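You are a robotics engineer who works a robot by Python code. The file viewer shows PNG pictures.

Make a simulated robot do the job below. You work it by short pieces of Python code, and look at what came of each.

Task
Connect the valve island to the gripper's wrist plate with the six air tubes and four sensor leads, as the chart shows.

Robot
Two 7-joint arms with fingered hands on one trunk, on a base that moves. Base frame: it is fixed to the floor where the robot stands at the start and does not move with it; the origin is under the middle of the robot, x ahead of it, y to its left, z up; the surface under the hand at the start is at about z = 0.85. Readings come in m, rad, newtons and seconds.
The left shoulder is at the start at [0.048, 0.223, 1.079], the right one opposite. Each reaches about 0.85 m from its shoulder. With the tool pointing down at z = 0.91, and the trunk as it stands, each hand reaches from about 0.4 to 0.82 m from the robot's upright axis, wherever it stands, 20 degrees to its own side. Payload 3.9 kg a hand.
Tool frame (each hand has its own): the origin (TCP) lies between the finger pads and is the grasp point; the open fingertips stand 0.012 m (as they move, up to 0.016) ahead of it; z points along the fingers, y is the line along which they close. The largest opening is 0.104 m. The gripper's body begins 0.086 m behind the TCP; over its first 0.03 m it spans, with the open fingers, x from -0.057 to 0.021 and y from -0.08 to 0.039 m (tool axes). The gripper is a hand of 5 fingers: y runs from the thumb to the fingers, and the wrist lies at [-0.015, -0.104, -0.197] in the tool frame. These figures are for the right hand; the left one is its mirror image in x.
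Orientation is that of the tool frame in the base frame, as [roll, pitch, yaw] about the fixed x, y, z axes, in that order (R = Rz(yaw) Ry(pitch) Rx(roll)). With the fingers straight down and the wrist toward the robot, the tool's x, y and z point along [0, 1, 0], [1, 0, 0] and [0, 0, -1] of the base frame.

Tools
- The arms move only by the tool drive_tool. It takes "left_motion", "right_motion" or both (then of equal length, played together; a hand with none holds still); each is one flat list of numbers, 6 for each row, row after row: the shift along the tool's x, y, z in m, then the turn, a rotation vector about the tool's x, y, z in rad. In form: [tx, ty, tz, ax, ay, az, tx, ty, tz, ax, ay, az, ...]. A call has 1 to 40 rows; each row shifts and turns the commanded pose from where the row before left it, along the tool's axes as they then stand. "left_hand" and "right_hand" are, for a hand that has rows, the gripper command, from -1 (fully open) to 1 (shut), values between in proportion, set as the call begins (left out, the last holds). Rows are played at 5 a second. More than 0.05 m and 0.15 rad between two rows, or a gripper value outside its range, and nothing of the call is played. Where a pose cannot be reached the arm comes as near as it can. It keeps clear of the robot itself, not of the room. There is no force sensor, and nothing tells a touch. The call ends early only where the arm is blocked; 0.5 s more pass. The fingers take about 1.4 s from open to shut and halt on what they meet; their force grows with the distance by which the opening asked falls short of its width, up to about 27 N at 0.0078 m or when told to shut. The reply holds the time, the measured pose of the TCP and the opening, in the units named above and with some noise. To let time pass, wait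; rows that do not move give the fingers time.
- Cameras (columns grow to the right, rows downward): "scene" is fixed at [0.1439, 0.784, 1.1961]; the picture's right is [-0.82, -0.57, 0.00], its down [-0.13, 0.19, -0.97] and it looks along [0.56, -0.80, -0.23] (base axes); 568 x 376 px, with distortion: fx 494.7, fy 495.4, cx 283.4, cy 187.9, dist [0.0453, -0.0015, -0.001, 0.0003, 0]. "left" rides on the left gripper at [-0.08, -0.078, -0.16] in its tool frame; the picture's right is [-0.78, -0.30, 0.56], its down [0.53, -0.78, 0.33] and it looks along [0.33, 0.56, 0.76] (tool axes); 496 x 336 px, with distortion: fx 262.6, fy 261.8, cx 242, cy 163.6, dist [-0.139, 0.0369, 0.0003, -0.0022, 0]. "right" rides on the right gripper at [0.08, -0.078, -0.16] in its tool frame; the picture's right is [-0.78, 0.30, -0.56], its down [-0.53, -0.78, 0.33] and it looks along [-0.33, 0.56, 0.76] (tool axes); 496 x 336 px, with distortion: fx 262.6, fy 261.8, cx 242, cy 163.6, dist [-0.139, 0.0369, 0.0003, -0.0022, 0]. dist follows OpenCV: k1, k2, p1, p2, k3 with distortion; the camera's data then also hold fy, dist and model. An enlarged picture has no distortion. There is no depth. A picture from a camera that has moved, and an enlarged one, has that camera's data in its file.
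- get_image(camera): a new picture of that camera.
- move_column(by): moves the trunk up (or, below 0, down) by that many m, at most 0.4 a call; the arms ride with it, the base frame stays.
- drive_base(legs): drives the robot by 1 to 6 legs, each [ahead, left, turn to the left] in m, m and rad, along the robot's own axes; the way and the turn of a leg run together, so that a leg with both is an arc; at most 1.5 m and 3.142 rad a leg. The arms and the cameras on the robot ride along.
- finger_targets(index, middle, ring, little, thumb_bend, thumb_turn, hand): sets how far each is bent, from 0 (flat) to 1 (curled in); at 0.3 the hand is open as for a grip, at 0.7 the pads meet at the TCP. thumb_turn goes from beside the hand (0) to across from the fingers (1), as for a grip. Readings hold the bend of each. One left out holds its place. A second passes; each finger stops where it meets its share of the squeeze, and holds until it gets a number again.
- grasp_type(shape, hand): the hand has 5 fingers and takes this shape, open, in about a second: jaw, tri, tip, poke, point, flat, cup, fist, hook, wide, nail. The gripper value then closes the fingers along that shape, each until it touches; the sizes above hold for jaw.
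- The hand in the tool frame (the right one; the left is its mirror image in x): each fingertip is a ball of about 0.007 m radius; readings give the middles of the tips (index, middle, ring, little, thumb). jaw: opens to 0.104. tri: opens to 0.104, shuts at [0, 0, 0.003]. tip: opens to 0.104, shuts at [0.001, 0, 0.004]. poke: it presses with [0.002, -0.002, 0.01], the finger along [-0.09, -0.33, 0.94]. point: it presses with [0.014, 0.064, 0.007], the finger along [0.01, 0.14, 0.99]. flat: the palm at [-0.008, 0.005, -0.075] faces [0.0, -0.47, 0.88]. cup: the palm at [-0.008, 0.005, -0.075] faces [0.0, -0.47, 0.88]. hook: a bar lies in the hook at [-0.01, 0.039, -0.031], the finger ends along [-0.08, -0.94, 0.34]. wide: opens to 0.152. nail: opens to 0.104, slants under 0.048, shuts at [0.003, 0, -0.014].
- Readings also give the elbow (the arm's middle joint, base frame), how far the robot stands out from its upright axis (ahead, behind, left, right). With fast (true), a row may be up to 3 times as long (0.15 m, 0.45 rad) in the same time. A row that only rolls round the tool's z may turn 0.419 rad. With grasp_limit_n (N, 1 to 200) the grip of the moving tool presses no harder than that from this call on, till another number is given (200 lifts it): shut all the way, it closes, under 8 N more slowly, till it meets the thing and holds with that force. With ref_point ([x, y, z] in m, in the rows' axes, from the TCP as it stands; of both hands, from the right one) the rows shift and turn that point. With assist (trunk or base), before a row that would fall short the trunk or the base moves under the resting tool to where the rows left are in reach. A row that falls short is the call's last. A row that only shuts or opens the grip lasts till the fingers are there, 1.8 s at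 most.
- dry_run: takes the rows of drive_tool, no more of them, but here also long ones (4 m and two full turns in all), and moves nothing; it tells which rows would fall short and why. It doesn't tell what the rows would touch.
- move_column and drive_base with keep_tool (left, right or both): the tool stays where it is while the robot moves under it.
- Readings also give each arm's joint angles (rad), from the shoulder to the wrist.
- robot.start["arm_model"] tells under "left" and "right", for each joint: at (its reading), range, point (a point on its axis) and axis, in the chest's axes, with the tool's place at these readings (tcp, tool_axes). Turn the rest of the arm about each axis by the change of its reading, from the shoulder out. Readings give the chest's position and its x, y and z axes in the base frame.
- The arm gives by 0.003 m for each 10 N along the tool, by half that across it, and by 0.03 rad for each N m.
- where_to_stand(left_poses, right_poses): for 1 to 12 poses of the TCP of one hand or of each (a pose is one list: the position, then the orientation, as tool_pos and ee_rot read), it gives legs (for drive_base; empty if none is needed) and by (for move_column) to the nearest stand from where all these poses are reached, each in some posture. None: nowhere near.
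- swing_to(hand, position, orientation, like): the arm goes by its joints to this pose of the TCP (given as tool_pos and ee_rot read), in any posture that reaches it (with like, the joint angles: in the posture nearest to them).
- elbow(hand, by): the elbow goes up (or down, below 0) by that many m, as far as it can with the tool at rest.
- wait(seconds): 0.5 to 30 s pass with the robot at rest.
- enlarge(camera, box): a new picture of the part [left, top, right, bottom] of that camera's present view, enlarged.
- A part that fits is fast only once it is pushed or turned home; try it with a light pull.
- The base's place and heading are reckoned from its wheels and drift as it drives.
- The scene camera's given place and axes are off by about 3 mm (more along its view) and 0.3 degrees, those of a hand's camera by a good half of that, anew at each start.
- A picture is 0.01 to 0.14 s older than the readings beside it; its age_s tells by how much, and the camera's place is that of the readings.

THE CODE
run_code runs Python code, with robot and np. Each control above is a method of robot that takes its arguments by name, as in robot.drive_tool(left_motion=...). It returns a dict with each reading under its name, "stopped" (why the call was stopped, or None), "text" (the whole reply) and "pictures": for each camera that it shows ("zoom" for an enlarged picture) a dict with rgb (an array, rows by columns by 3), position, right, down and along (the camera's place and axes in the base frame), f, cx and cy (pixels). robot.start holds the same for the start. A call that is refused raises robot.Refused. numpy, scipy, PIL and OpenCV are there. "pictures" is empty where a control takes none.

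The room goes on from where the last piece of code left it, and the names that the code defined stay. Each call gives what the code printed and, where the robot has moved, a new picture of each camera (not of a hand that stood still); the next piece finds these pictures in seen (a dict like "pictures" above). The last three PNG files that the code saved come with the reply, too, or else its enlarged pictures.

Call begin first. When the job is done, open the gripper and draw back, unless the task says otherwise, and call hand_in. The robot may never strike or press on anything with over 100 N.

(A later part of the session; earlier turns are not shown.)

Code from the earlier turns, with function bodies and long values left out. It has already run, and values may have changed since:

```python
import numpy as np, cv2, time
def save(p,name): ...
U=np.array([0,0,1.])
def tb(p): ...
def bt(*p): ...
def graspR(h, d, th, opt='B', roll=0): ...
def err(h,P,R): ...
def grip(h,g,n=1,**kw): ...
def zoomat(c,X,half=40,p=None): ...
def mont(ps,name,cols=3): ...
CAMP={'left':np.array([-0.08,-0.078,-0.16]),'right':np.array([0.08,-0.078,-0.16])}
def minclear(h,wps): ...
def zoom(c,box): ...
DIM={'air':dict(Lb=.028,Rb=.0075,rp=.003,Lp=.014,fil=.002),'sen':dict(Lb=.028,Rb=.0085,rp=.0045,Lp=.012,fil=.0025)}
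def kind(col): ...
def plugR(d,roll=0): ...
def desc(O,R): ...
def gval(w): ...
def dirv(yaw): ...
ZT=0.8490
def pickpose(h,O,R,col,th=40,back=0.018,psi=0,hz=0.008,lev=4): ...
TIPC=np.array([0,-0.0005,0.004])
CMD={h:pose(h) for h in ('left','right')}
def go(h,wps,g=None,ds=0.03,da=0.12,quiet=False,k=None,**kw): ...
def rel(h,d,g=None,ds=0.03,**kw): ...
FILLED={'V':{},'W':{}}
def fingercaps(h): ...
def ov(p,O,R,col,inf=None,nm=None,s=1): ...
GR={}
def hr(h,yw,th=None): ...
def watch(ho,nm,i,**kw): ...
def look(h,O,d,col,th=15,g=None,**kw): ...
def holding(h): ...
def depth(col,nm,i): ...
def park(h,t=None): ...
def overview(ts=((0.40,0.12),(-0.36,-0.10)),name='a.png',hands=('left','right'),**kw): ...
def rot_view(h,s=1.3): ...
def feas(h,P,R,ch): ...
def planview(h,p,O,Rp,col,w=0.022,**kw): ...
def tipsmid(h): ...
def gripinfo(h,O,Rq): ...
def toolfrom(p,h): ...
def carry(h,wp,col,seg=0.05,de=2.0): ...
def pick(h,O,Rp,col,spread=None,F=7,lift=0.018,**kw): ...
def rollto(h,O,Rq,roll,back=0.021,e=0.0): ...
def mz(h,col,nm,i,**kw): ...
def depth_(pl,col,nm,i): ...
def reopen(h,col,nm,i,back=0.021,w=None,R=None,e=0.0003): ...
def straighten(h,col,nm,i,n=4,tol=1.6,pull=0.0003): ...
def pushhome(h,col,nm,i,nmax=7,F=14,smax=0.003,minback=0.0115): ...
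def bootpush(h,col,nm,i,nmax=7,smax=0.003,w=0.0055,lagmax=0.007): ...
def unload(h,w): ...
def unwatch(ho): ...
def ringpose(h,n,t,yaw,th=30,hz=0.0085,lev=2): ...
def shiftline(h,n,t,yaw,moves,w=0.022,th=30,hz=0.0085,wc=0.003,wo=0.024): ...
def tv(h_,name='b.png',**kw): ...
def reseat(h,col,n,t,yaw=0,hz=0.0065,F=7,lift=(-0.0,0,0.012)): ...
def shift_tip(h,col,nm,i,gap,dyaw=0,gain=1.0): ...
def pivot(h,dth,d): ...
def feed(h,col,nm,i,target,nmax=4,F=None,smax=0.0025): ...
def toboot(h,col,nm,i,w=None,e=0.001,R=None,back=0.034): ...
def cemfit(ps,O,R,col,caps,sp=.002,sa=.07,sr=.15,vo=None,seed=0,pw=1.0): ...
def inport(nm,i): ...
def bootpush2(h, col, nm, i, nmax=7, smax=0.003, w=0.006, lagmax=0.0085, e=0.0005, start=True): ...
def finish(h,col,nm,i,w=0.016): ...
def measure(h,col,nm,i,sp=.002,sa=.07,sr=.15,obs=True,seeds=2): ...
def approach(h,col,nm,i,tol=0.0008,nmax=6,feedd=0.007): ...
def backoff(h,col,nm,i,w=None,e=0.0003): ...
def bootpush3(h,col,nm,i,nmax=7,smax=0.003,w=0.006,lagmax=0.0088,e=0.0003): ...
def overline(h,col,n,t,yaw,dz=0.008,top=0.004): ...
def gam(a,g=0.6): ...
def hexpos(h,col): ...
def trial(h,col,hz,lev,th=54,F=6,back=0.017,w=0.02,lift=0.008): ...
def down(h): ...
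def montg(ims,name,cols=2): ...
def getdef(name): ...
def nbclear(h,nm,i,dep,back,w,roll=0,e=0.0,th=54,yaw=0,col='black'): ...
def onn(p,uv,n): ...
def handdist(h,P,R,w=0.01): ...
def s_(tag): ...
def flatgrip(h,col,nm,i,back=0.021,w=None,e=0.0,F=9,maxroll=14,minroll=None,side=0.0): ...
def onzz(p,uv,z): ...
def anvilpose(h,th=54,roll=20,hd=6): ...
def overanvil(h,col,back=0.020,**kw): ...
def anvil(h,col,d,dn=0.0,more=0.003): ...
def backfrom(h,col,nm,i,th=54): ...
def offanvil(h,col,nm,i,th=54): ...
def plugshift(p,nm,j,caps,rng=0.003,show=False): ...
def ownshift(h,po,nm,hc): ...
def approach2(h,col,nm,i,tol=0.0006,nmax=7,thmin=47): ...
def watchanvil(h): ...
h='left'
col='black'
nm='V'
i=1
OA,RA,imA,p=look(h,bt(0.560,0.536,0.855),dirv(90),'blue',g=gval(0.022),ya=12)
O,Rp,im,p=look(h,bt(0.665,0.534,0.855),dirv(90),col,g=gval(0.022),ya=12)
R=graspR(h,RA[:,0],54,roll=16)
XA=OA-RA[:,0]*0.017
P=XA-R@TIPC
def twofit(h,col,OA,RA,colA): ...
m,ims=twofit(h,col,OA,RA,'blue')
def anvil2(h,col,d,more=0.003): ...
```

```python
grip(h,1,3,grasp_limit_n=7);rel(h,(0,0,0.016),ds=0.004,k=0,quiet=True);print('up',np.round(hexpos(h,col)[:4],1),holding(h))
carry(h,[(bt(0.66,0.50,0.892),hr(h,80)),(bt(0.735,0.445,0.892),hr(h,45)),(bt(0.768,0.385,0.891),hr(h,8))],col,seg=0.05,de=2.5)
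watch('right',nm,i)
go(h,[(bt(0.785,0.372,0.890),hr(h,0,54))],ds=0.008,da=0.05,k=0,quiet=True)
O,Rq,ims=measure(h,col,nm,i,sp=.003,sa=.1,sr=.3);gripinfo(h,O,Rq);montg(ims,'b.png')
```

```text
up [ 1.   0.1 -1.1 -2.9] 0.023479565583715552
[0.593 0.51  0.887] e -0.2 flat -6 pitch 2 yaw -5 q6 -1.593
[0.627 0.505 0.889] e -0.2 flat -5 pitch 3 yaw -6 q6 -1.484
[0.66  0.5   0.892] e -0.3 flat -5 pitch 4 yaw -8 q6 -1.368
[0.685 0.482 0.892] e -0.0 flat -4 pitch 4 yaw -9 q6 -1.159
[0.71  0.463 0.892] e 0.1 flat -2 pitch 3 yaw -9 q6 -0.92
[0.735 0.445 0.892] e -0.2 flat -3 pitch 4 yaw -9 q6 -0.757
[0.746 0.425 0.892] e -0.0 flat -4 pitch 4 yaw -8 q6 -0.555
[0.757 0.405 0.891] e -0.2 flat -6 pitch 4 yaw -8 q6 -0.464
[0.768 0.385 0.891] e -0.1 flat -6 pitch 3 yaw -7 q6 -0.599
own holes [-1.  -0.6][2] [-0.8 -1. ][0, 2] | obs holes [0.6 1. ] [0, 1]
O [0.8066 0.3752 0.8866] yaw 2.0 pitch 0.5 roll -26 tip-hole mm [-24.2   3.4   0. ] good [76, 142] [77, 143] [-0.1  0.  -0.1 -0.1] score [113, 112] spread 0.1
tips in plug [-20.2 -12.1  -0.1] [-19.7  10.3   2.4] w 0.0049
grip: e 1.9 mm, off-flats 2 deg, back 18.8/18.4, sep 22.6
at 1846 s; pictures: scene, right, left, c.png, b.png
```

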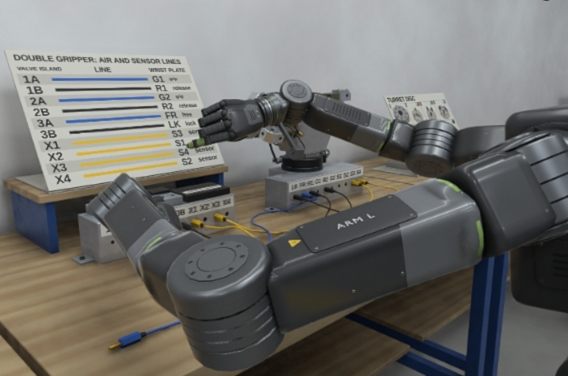

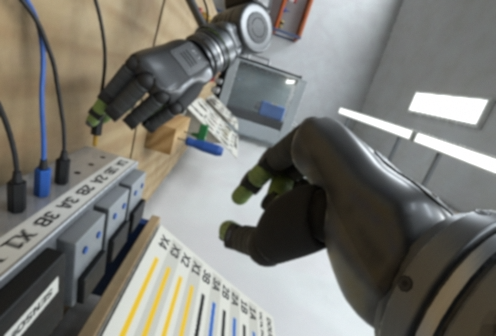

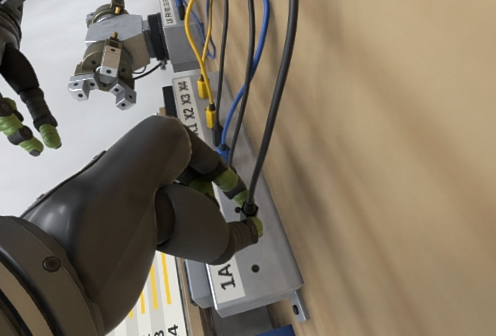

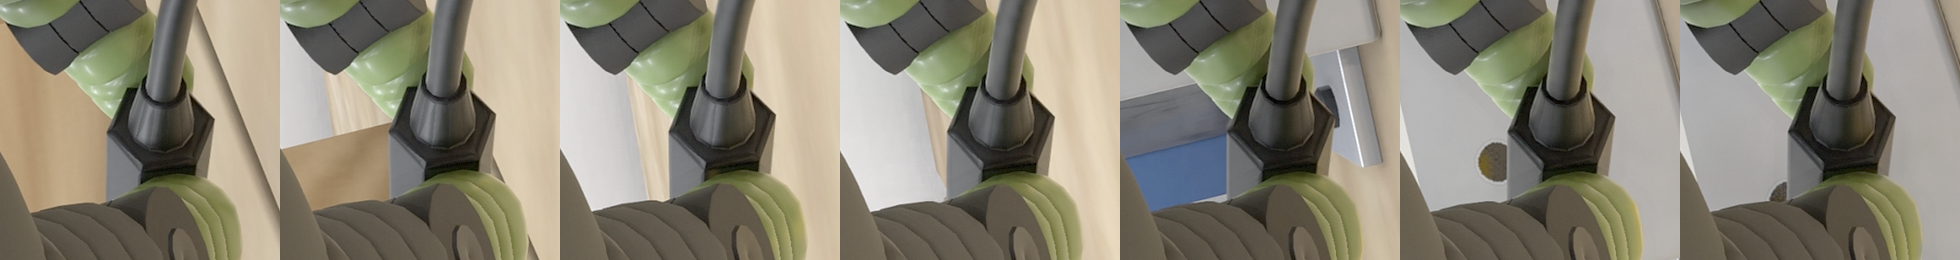

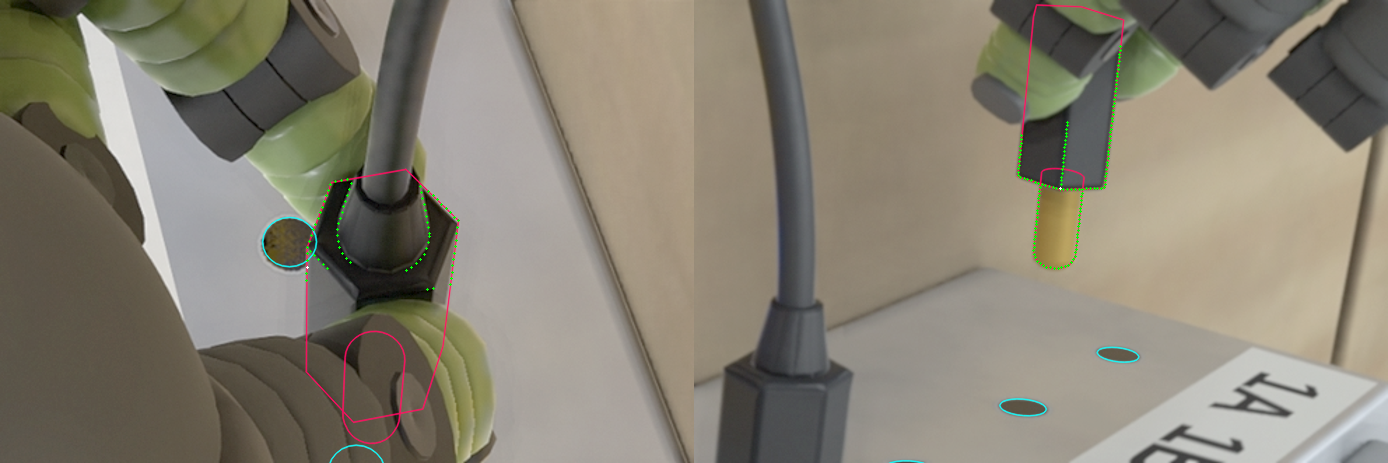

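```python
ims=approach2(h,col,nm,i)
assert depth(col,nm,i)>0.0018
inport(nm,i);mz(h,col,nm,i);im2=feed(h,col,nm,i,0.0102,nmax=5,F=9);montg(ims+im2,'a.png')
```

```text
yaw 2.0 pitch 0.5 roll -26 tip-hole mm [-24.2   3.4   0. ] good [76, 142] [78, 143] [-0.  0. -0. -0.] score [113] | [-20.1 -12.   -0.1] [-19.7  10.3   2.5] w 0.0049 
yaw 0.2 pitch 0.7 roll -27 tip-hole mm [-3.1 -0.7  0.6] good [99, 132] [99, 133] [-0.  0. -0. -0.] score [115] | [-21.3 -12.4  -1. ] [-20.8   9.9   1.4] w 0.0049 
yaw 0.2 pitch 0.8 roll -27 tip-hole mm [-2.4  0.2 -0.1] good [94, 130] [94, 131] [ 0. -0. -0. -0.] score [112] | [-20.6 -11.5   0.1] [-20.1  10.9   2.6] w 0.0049 
yaw 0.9 pitch 0.2 roll -26 tip-hole mm [ 3.2  0.9 -0.2] good [90, 113] [92, 114] [-0.1  0.1 -0.1 -0.1] score [100] | [-20.8 -13.7  -0.6] [-20.    8.6   1.8] w 0.0049 
IN
yaw -0.0 pitch 0.6 roll -26 tip-hole mm [ 3.2 -0.   0. ] good [93, 114] [95, 115] [-0.1  0.3  0.1 -0.3] score [101] | [-20.6 -13.4  -0.6] [-20.2   9.    1.8] w 0.0049 
yaw -0.1 pitch 2.4 roll -29 tip-hole mm [ 4.  -0.   0.1] good [76, 116] [76, 116] [-0.1  0.3 -0.  -0.3] score [95] | [-19.8 -11.7  -0. ] [-19.9  10.7   1.2] w 0.0043 
>> depth 4.0 lag 0.8 hold 22.4 e 0.2 back 18.6
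yaw -0.5 pitch 1.2 roll -28 tip-hole mm [ 5.  -0.   0.1] good [90, 105] [96, 105] [-0.1  0.3  0.  -0.3] score [96] | [-19.6 -11.7   0.4] [-20.   10.7   1.6] w 0.0035 
>> depth 5.0 lag 2.7 hold 22.4 e 1.7 back 18.9
yaw -0.0 pitch -0.2 roll -28 tip-hole mm [ 7.8 -0.  -0. ] good [95, 89] [104, 90] [-0.   0.2  0.1 -0.2] score [92] | [-19.7 -11.3   0.1] [-20.1  10.4   1. ] w 0.0042 
>> depth 7.8 lag 0.7 hold 21.7 e 0.8 back 17.2
yaw -0.2 pitch -0.5 roll -28 tip-hole mm [ 9.4 -0.  -0.1] good [93, 81] [96, 82] [ 0.   0.2  0.1 -0.2] score [86] | [-19.4 -10.7   0.5] [-19.8  11.    1.5] w 0.0042 
>> depth 9.4 lag 2.0 hold 21.7 e 1.5 back 17.6
yaw -0.6 pitch -0.7 roll -28 tip-hole mm [ 9.8 -0.1 -0.1] good [101, 78] [110, 79] [ 0.   0.3  0.  -0.2] score [89] | [-19.6 -11.   -0.3] [-20.1  10.7   0.6] w 0.0043 
>> depth 9.8 lag 3.2 hold 21.7 e 1.1 back 16.6
at 1852 s; pictures: scene, left, a.png
```

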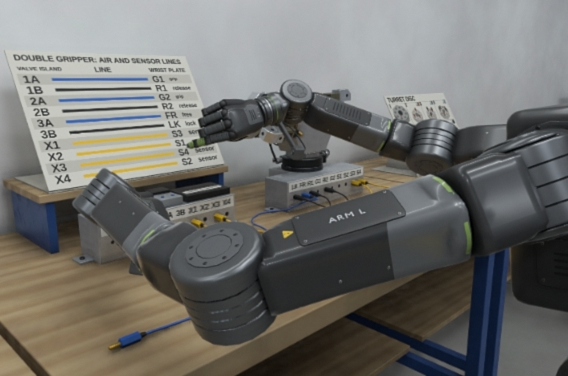

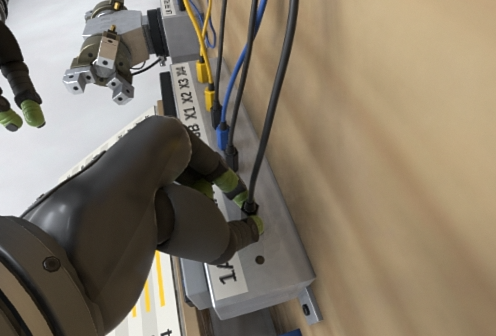

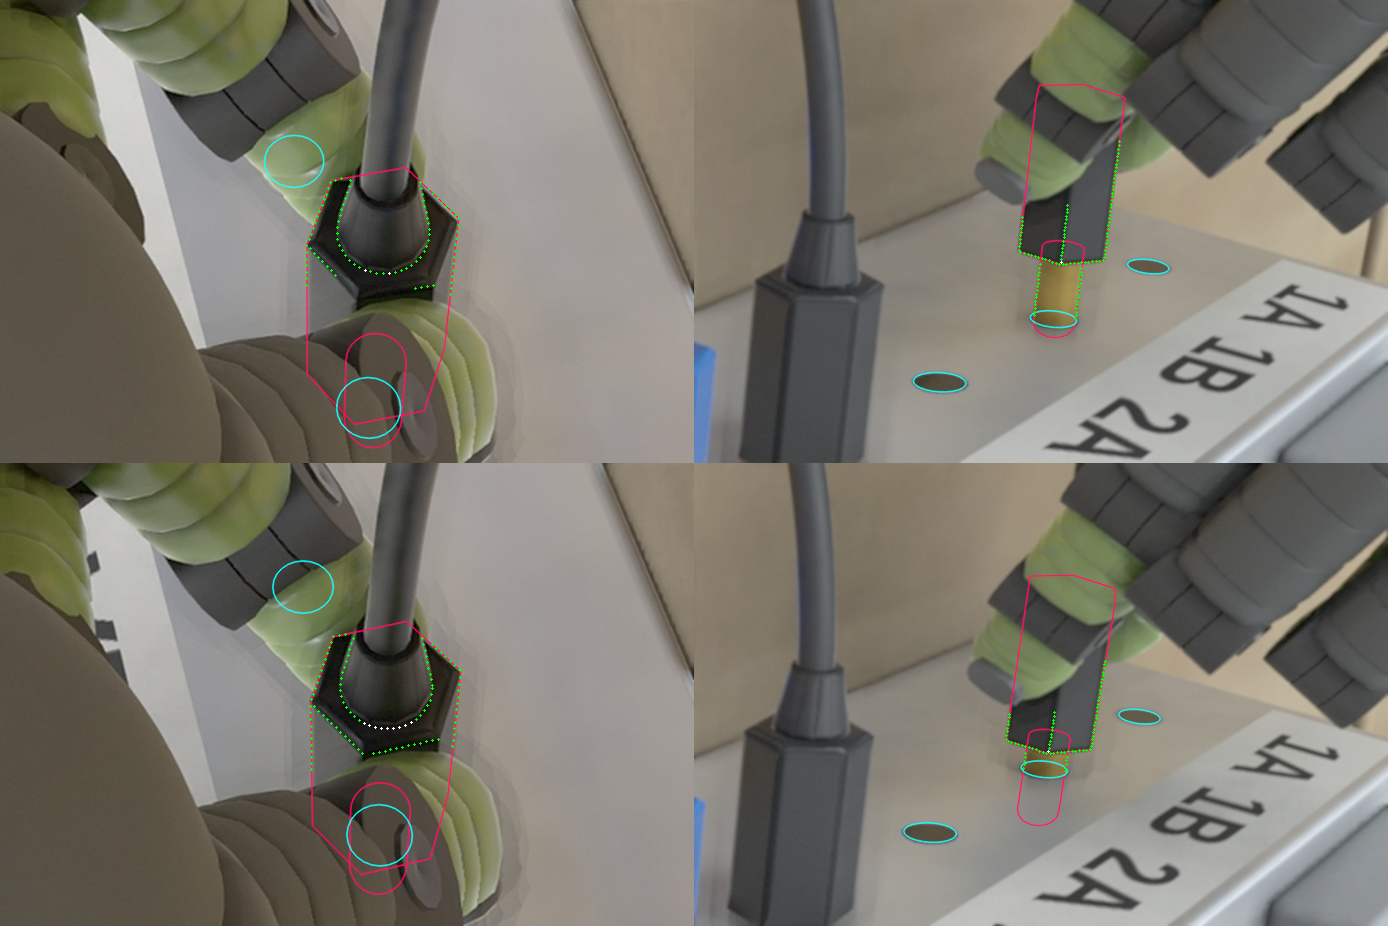

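```python
def home(h,col,nm,i,w=0.015,F=16):
    im2=pushhome(h,col,nm,i,F=F);montg(im2,'c.png',2)
    if DIM[kind(col)]['Lp']-depth(col,nm,i)>0.0008: print('NOT HOME');return False
    rel(h,(0.0012,0,0),ds=0.002,k=0,quiet=True);ims=finish(h,col,nm,i,w=w);montg(ims,'a.png',2);print(FILLED);return True
if home(h,col,nm,i): unwatch('right');park('left');ps=overview(name='b.png')
```

```text
left at [0.8226 0.3705 0.8898] err mm [4.5 0.4 0.9] deg [ 0.  -0.1 -0.1] w 0.0035
yaw -0.4 pitch 0.7 roll -22 tip-hole mm [11.  -0.1  0.1] good [84, 68] [93, 70] [ 0.2  0.2 -0.2 -0.2] score [75] | [-19.9 -12.7  -1.4] [-20.5   8.5   0.9] w 0.0035 
>> remaining 4.7 lag 4.5 hold 21.3 e 0.7 back 16.8
yaw 0.8 pitch 1.3 roll -24 tip-hole mm [15.1  0.2  0.3] good [95, 58] [99, 59] [ 0.2  0.  -0.2 -0.3] score [71] | [-18.9 -10.9  -0.6] [-17.8   9.3   2.2] w 0.0035 
>> remaining 0.6 lag 3.0 hold 20.5 e 1.4 back 16.2
yaw 0.0 pitch -0.1 roll -25 tip-hole mm [15.7  0.  -0. ] good [99, 54] [108, 55] [ 0.2  0.2 -0.1 -0.1] score [72] | [-19.6 -10.9  -2.2] [-18.8   9.4   0.7] w 0.0035 
>> remaining 0.0 lag 3.2 hold 20.5 e 1.1 back 15.1
left at [0.8293 0.3701 0.8915] err mm [ 4.1  1.5 -0. ] deg [-0.  -0.2  0.2] w 0.0035
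left (array([-1.3, -1.2]), [2])
right (array([-0.2,  2.1]), [0, 2])
V 1 O [0.8463 0.3721 0.8867] yaw -0.2 pitch -0.0 roll -24 front-face mm [-0.1 -0.3  0. ] [146, 217] [191, 233] [ 0. -0.  0. -0.]
{'V': {6: 'yellow', 4: 'blue', 8: 'yellow', 3: 'black', 5: 'black', 1: 'black'}, 'W': {1: 'blue', 9: 'yellow', 8: 'yellow', 4: 'black', 2: 'black', 0: 'black'}}
at 1885 s; pictures: scene, right, left, c.png, a.png, b.png
```

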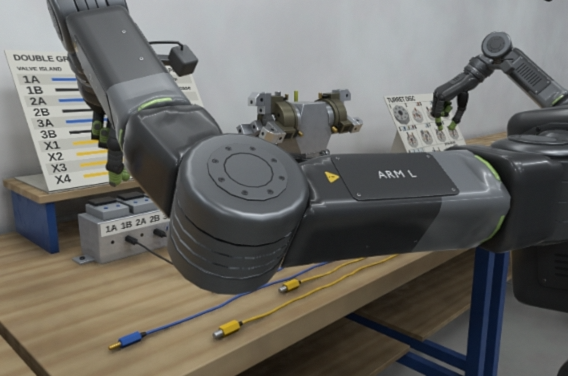

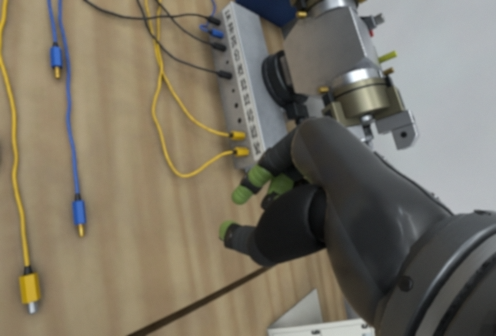

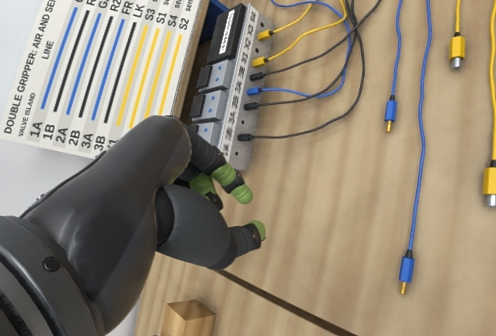

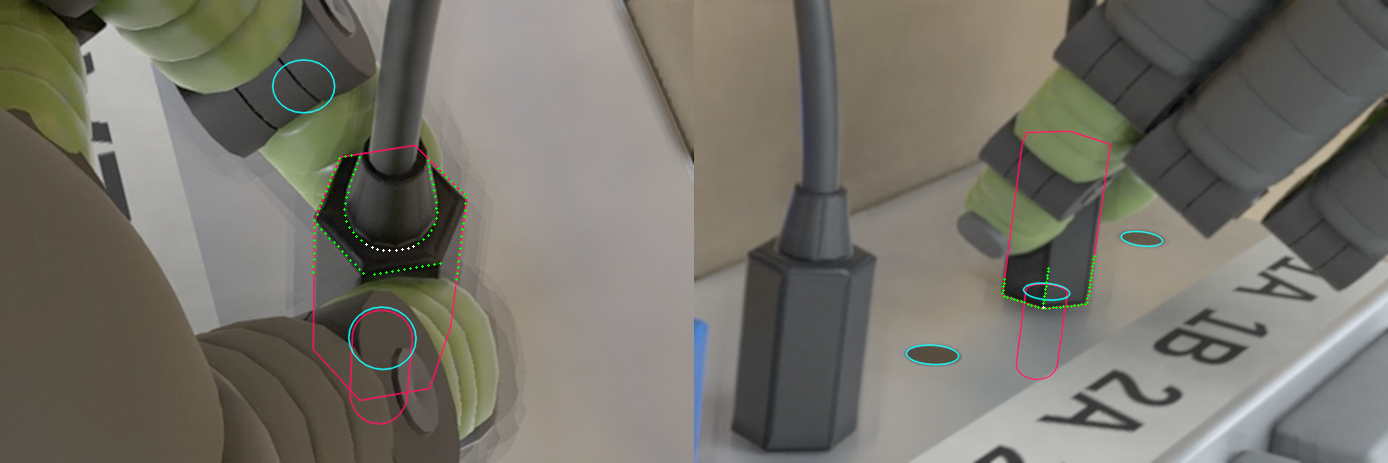

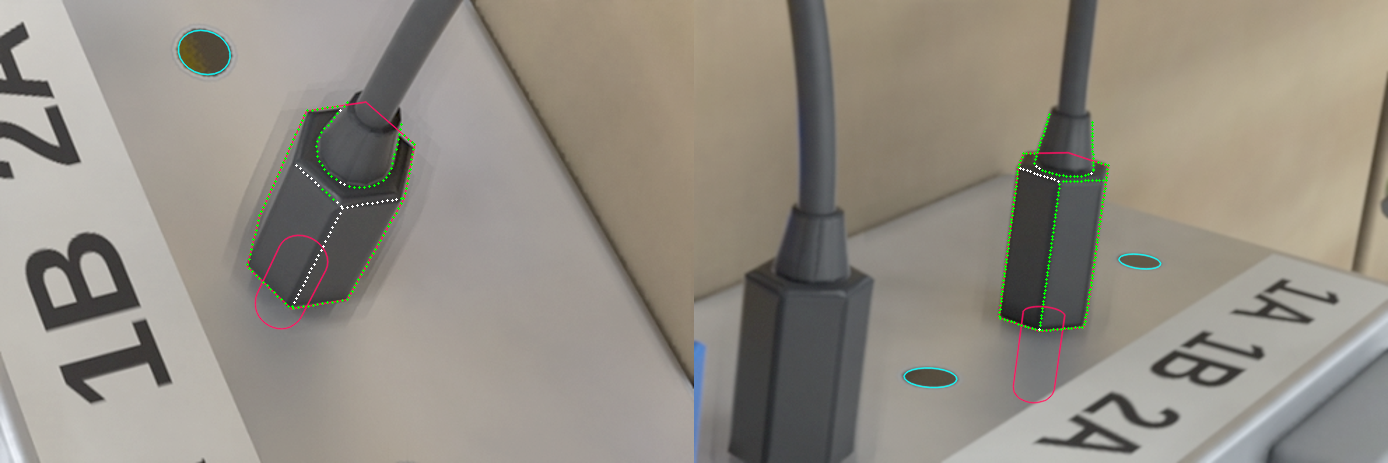

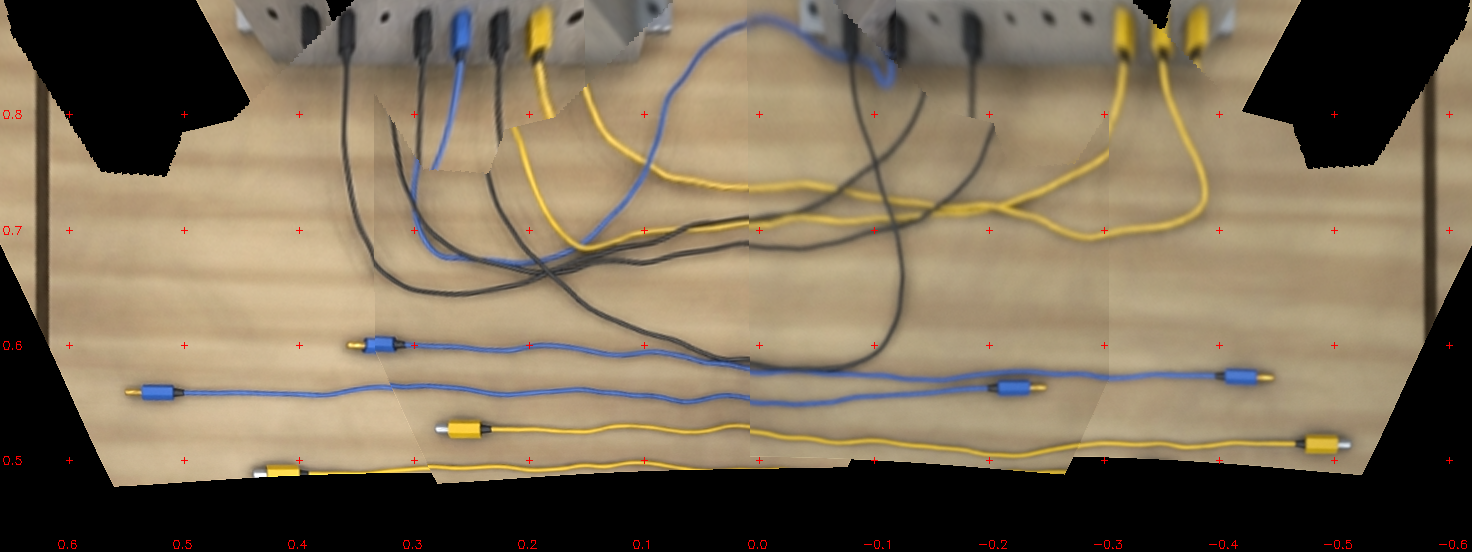

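```python
h='left';col='blue';nm='V';i=2
park('right')
O,Rp,im,p=look(h,bt(0.600,0.343,0.855),dirv(90),col,g=gval(0.022),ya=12)
p2=zoomat(h,O-0.013*Rp[:,0],80)
mont([im,planview(h,p2,O,Rp,col,w=0.021,th=54,hz=0.0045,lev=1.5)],'b.png')
P,R=pickpose(h,O,Rp,col,th=54,hz=0.0045,lev=1.5,back=0.019);print(feas(h,P,R,None),minclear(h,[(P,R)]),tb(P+R@CAMP[h]))
```

```text
O [0.5998 0.3428 0.855 ] yaw 87.9 pitch 0.0 roll 0 [128] 127 0.03 moved 0.6
(np.float64(0.21), -2.3, np.float64(-1.8)) [('table', (-0.006, 5)), ('valve', (0.205, 2)), ('valve2', (0.211, 2))] [0.5156 0.1487 0.883 ]
at 1894 s; pictures: scene, right, left, b.png
```

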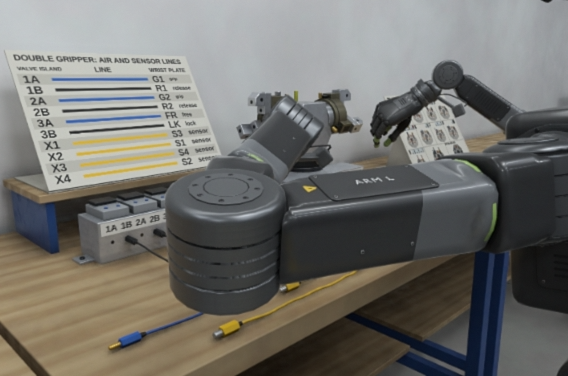

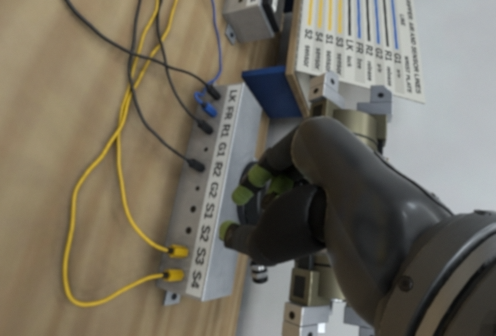

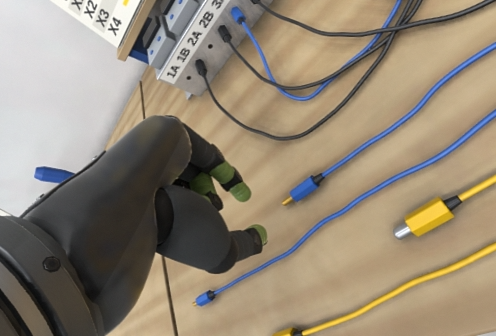

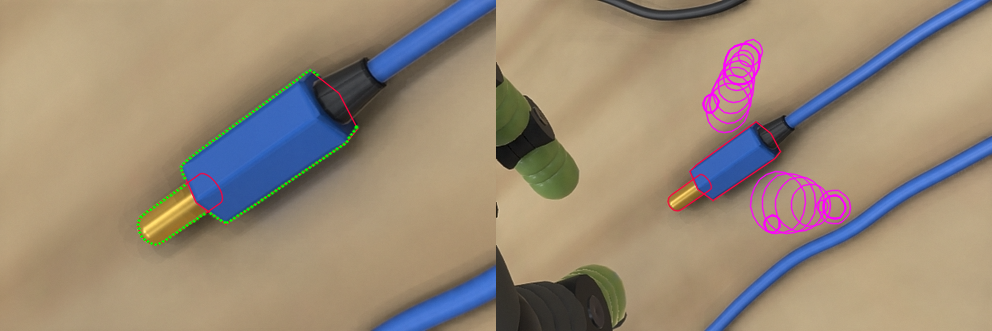

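```python
watchanvil(h)
s=pick(h,O,Rp,col,w=0.021,back=0.019,hz=0.0048,lev=1.5,th=54,lift=0.012,F=6)
carry(h,[(bt(0.625,0.315,0.905),hr(h,72)),(bt(0.69,0.27,0.935),hr(h,42)),(bt(0.75,0.20,0.95),hr(h,18))],col,seg=0.05,de=1.8)
save(gam(rot_view(h),0.8),'b.png')
```

```text
observer [ 0.7512 -0.1181  1.1434]
clear [('V4b', (159.1, 3)), ('V3b', (160.2, 3))] cam [0.5156 0.1487 0.8833]
left at [0.5989 0.3197 0.859 ] err mm [ 0.5  0.8 -2.8] deg [-0.2  0.3 -0.1] w 0.0203
[0.6156 0.3221 0.857 ] [0.5806 0.3243 0.8581] [1.829, 0.695, -2.054, 2.171, 0.585, -1.937, 1.134]
open: e 0.6 flat 28 pitch -0 yaw 1
closed: e 1.1 flat 27 pitch -0 yaw -0
hold 0.0237
lifted: e 1.9 flat -23 pitch -0 yaw -0
[0.612 0.318 0.886] e 1.9 flat -22 pitch 0 yaw -1 q6 -1.831
[0.625 0.315 0.905] e 1.9 flat -21 pitch 1 yaw -1 q6 -1.689
[0.647 0.3   0.915] e 1.9 flat -22 pitch 1 yaw -1 q6 -1.508
[0.668 0.285 0.925] e 1.9 flat -21 pitch 1 yaw -1 q6 -1.304
[0.69  0.27  0.935] e 1.9 flat -21 pitch 1 yaw -0 q6 -1.065
[0.72  0.235 0.942] e 1.9 flat -22 pitch 1 yaw -1 q6 -0.81
[0.75 0.2  0.95] e 1.8 flat -21 pitch 2 yaw -1 q6 -0.782
at 1914 s; pictures: scene, right, left, a.png, c.png, b.png
```

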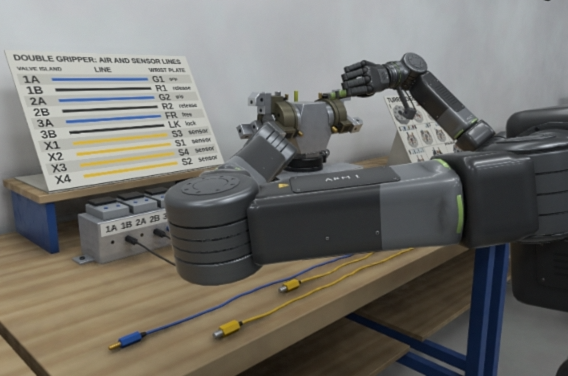

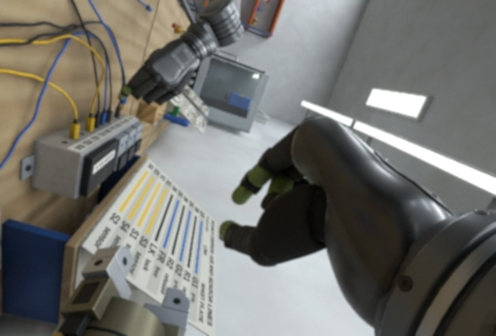

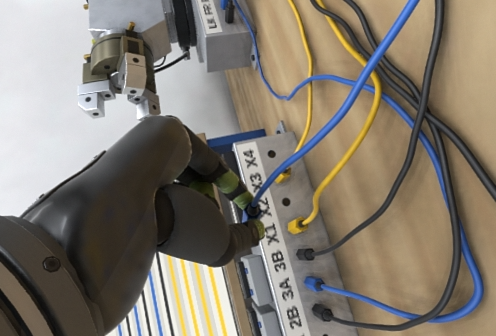

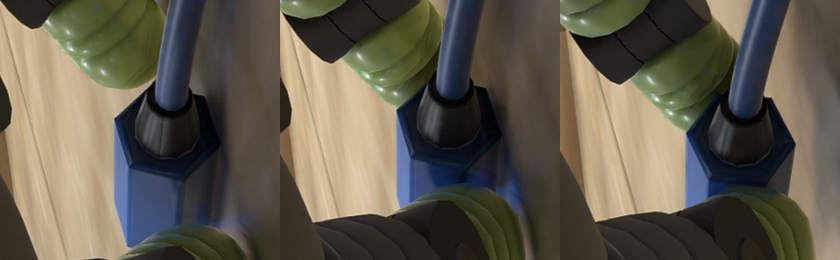

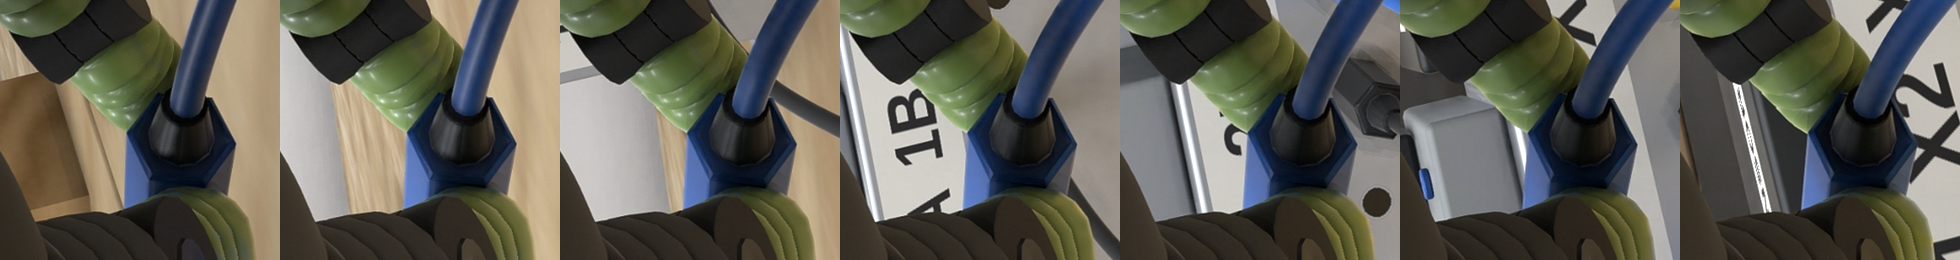

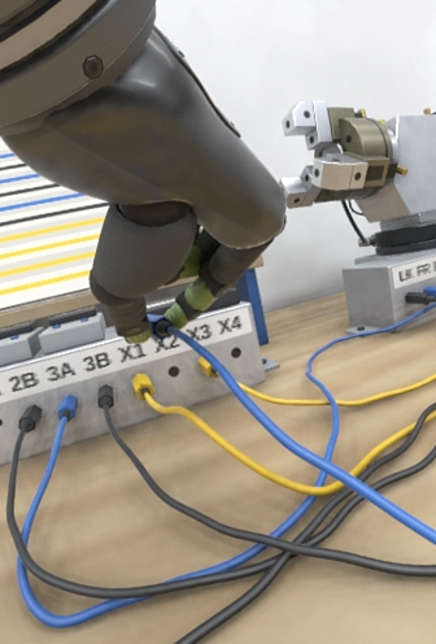

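```python
d,ims=overanvil(h,col,th=54,roll=17,hd=6);montg(ims,'b.png')
assert abs(d[0])<0.005 and abs(d[1])<0.005 and -0.02<d[2]<-0.008
d[2]+=0.0015
O,Rq=anvil(h,col,d,dn=0.001,more=0.003)
```

```text
hands 0.1764610536952226
[0.75 0.2  0.95] e 1.8 flat -21 pitch 3 yaw -1 q6 -0.871
[0.77  0.169 0.959] e 1.9 flat -20 pitch 2 yaw -1 q6 -0.962
[0.79  0.138 0.968] e 1.9 flat -21 pitch 2 yaw -1 q6 -1.054
right [1.2 1.2] [9]
left [-0.6 -1. ] [9]
O [0.8805 0.126  0.961 ] yaw 6.1 pitch 2.3 roll 10 [45, 113] [47, 113] [-0. -0.  0.  0.] [80, 80]
grip: e 3.6 mm, off-flats -19 deg, back 18.6/19.2, sep 23.7
to anvil [ -1.1  -4.  -12.7] back 18.9
near e 2.0 flat -21 pitch 2 yaw -1 hold 23.7 [-0.5 -0.8  0.2]
touch e 1.4 flat -19 pitch 1 yaw -1 hold 24.7 [-0.8  0.6 -1. ]
eased e 0.2 flat -13 pitch 1 yaw -1 hold 22.1 [-0.2  1.1 -0.1]
down e -1.1 flat -10 pitch 2 yaw -1 hold 22.9 [ 0.4 -0.2 -3.3]
right [1.  1.2] [9]
left [ 0.4 -1.4] [9]
O [0.8801 0.1215 0.9511] yaw 5.6 pitch 1.9 roll -3 [61, 91] [64, 96] [-0.  0.  0.  0.] [74, 74]
grip: e 2.3 mm, off-flats -3 deg, back 20.5/20.2, sep 23.0
at 1924 s; pictures: scene, left, b.png, c.png, a.png
```

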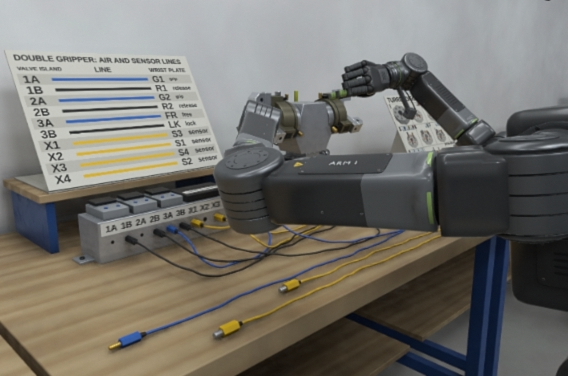

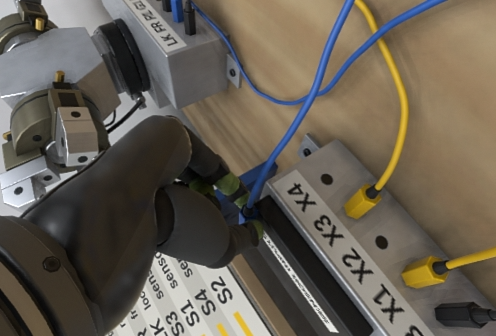

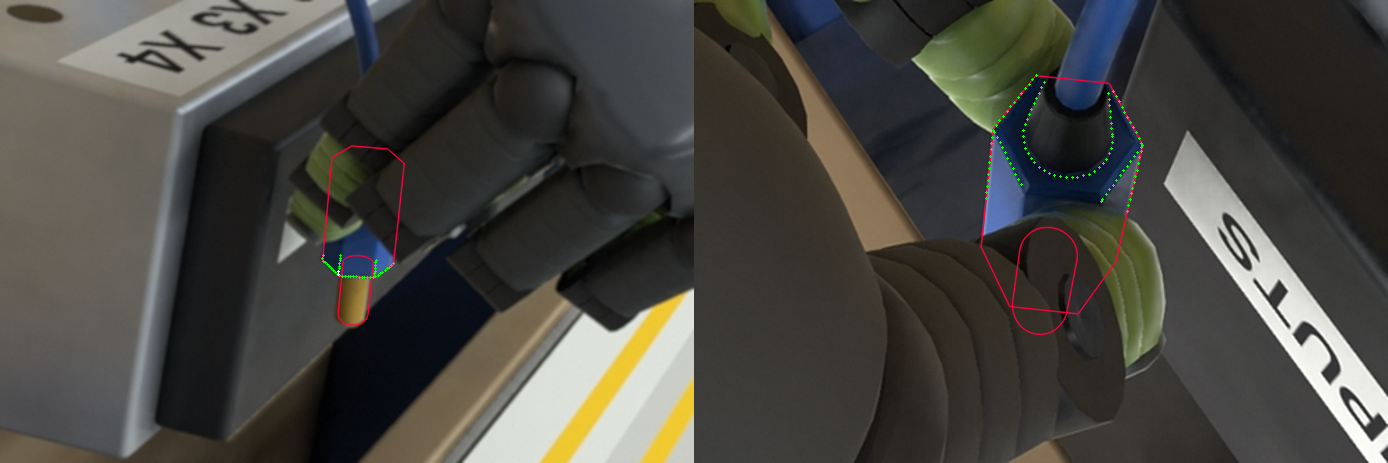

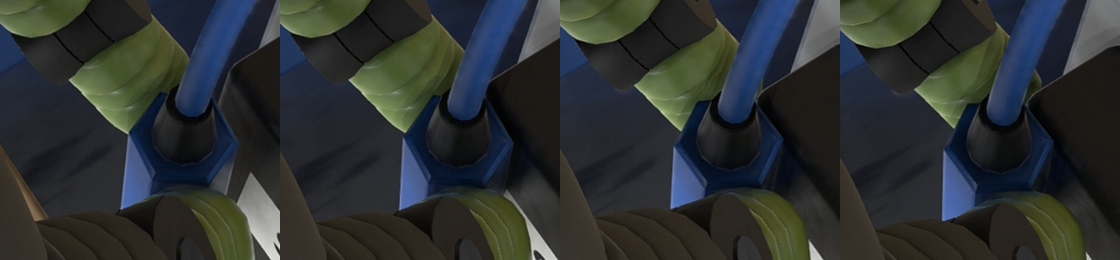

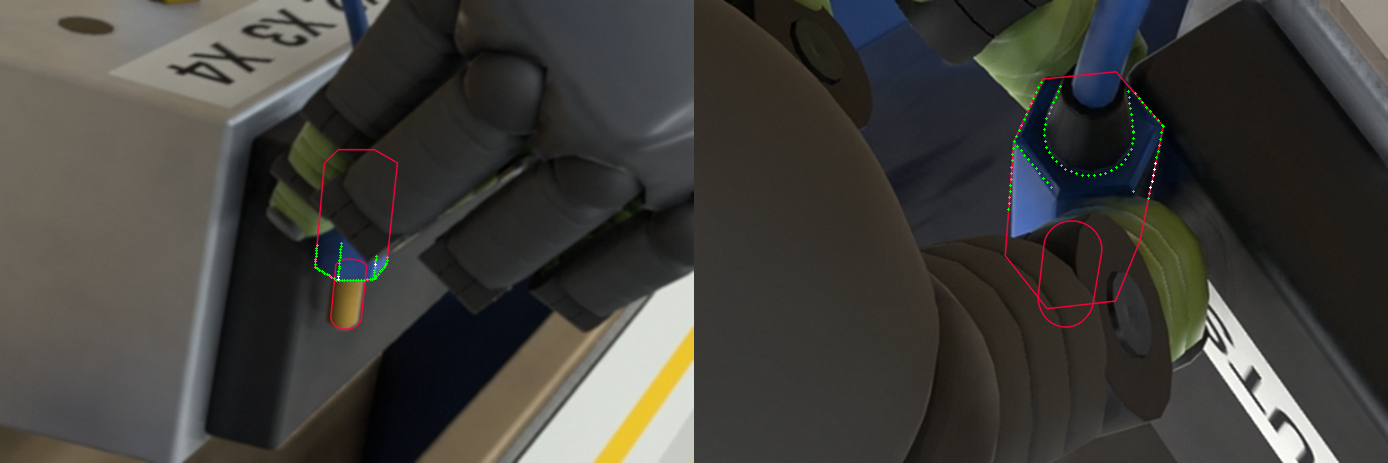

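```python
offanvil(h,col,nm,i,54)
watch('right',nm,i)
go(h,[(bt(0.782,0.342,0.890),hr(h,0,53))],ds=0.008,da=0.05,k=0,quiet=True)
O,Rq,ims=measure(h,col,nm,i,sp=.003,sa=.1,sr=.3);gripinfo(h,O,Rq);montg(ims,'a.png');save(gam(rot_view(h),0.8),'b.png')
```

```text
up [-0.4 -0.7  3.1 -1.8] 0.0217329243315298
[0.814 0.125 0.971] e -0.4 flat -3 pitch 4 yaw -2 q6 -0.988
[0.785 0.134 0.968] e -1.1 flat -6 pitch 5 yaw -2 q6 -0.949
[0.781 0.187 0.958] e -0.9 flat -4 pitch 5 yaw -2 q6 -0.85
[0.776 0.238 0.947] e -0.9 flat -2 pitch 5 yaw -3 q6 -0.768
[0.772 0.29  0.936] e -0.8 flat -4 pitch 4 yaw -4 q6 -0.707
[0.768 0.342 0.925] e -0.7 flat -5 pitch 3 yaw -4 q6 -0.742
[0.768 0.343 0.892] e -0.8 flat -6 pitch 3 yaw -5 q6 -0.681
own holes [-0.6 -2. ][0] | obs holes [0.4 0. ] [0, 2]
O [0.804  0.3455 0.8871] yaw 2.1 pitch -0.3 roll -26 tip-hole mm [-26.8   3.8   0.3] good [78, 138] [78, 141] [-0.1  0.1 -0.1 -0.1] score [119, 118] spread 0.0
tips in plug [-20.1 -13.3  -1.2] [-20.9  10.    0.2] w 0.0063
grip: e -0.1 mm, off-flats -1 deg, back 17.6/18.6, sep 23.4
at 1944 s; pictures: scene, right, left, c.png, a.png, b.png
```

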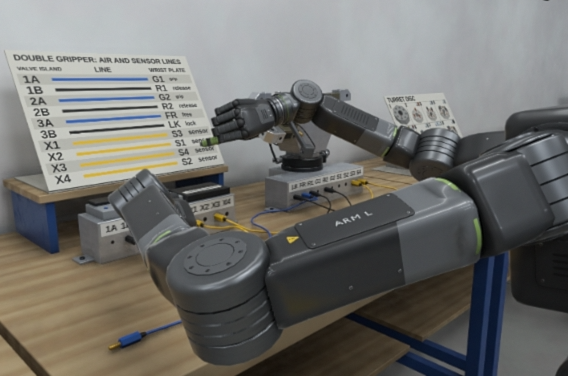

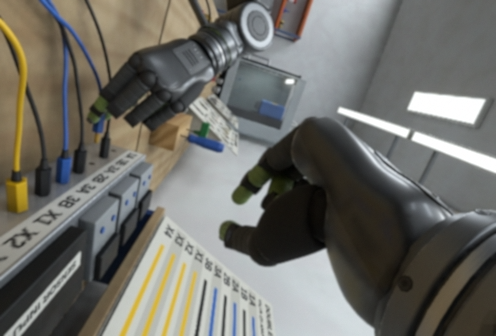

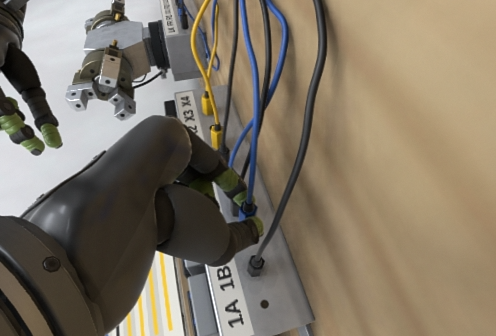

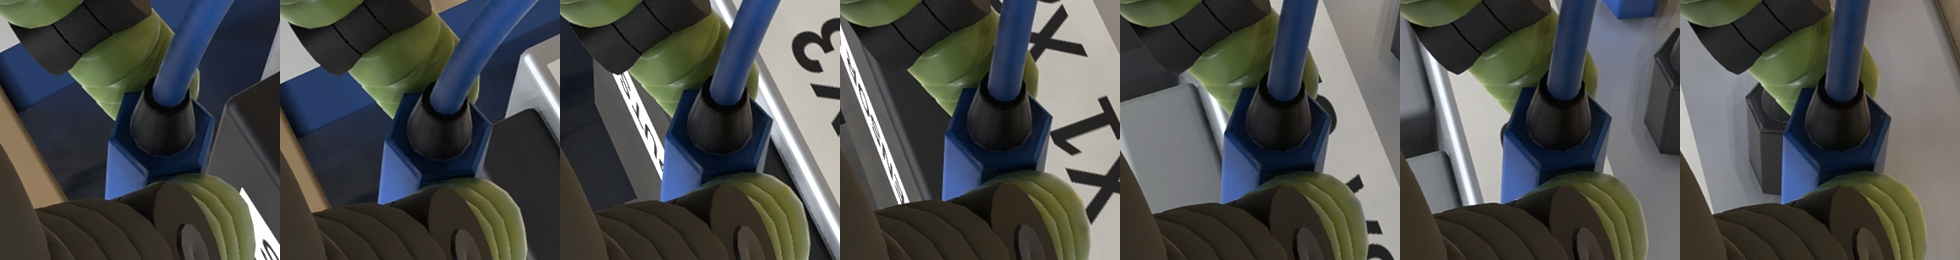

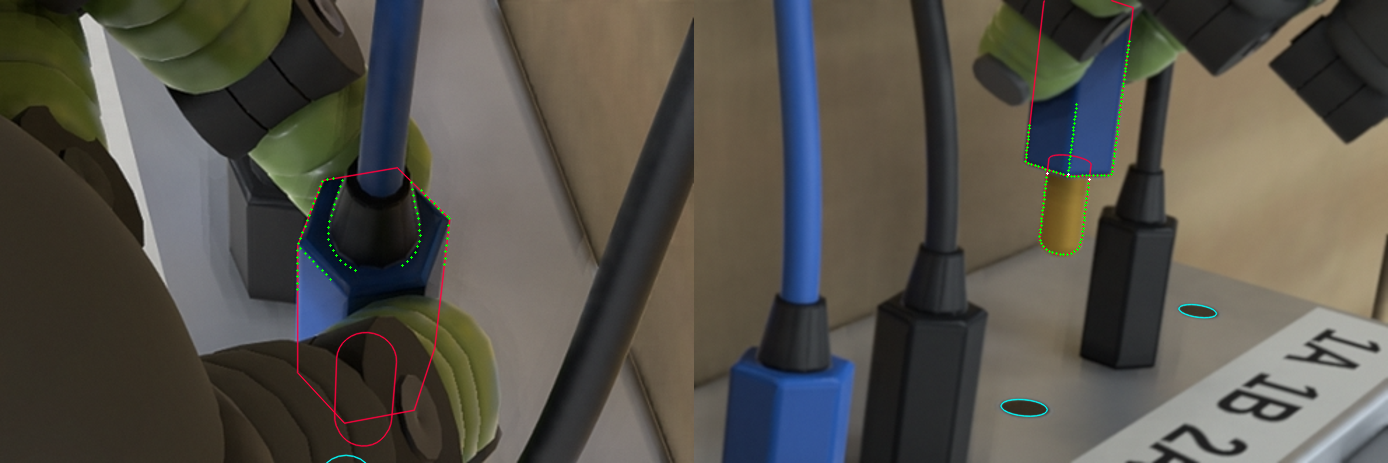

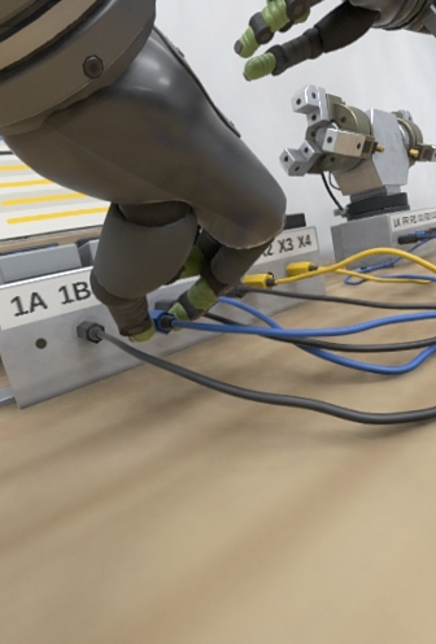

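```python
ims=approach2(h,col,nm,i)
assert depth(col,nm,i)>0.0018
inport(nm,i);mz(h,col,nm,i);im2=feed(h,col,nm,i,0.0098,nmax=5,F=9);montg(ims+im2,'a.png')
```

```text
yaw 2.1 pitch -0.3 roll -26 tip-hole mm [-26.7   3.8   0.2] good [78, 139] [78, 142] [-0.1  0.1 -0.1 -0.1] score [120] | [-20.2 -13.3  -1.2] [-21.   10.    0.2] w 0.0063 
yaw 0.5 pitch -0.2 roll -26 tip-hole mm [-3.1  0.3 -0.2] good [61, 125] [61, 126] [-0.1  0.  -0.1 -0.1] score [100] | [-20.5 -13.3  -1.2] [-21.2  10.    0.2] w 0.0063 
yaw 1.4 pitch -0.6 roll -26 tip-hole mm [ 2.1  0.6 -0.9] good [79, 104] [79, 105] [-0.1  0.1 -0.2 -0.2] score [94] | [-19.4 -12.9  -3. ] [-19.8  10.4  -1.6] w 0.0063 
IN
yaw 0.7 pitch 0.5 roll -27 tip-hole mm [ 2. -0. -0.] good [78, 107] [78, 109] [-0.   0.1 -0.6 -0.3] score [95] | [-19.2 -12.8  -3.2] [-19.9  10.5  -1.8] w 0.0063 
yaw 0.6 pitch 0.2 roll -27 tip-hole mm [3.7 0.  0. ] good [89, 97] [90, 98] [-0.1  0.2 -0.1 -0.2] score [97] | [-20.4 -11.1   0. ] [-20.6  10.4   1.1] w 0.005 
>> depth 3.6 lag -0.7 hold 21.5 e 0.3 back 18.3
yaw -0.4 pitch 0.4 roll -27 tip-hole mm [ 5.2 -0.   0. ] good [78, 92] [78, 93] [-0.1  0.3 -0.2 -0.3] score [90] | [-20.6 -11.8  -0.8] [-20.6   9.1   0.2] w 0.0043 
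>> depth 5.2 lag 0.2 hold 21.0 e 0.4 back 17.9
yaw 0.6 pitch 0.9 roll -24 tip-hole mm [6.3 0.  0.1] good [95, 72] [97, 73] [ 0.1  0.1 -0.1 -0.2] score [82] | [-20.6 -11.8  -2.6] [-19.8   9.7  -0.1] w 0.0033 
>> depth 6.3 lag 0.9 hold 21.6 e 1.1 back 17.3
yaw 1.2 pitch 1.1 roll -24 tip-hole mm [8.9 0.1 0.1] good [108, 68] [109, 69] [ 0.2  0.  -0.2 -0.1] score [85] | [-20.8 -10.3  -2.1] [-19.8  11.2   0.4] w 0.0033 
>> depth 8.9 lag 0.4 hold 21.6 e -0.3 back 17.0
yaw -0.3 pitch 1.4 roll -24 tip-hole mm [10.5 -0.1  0.2] good [100, 63] [102, 65] [ 0.3  0.1  0.6 -0.2] score [79] | [-19.1 -10.5  -1.6] [-19.9  11.3   2.3] w 0.0033 
>> depth 10.5 lag 1.7 hold 22.1 e 1.4 back 18.0
at 1950 s; pictures: scene, left, a.png
```

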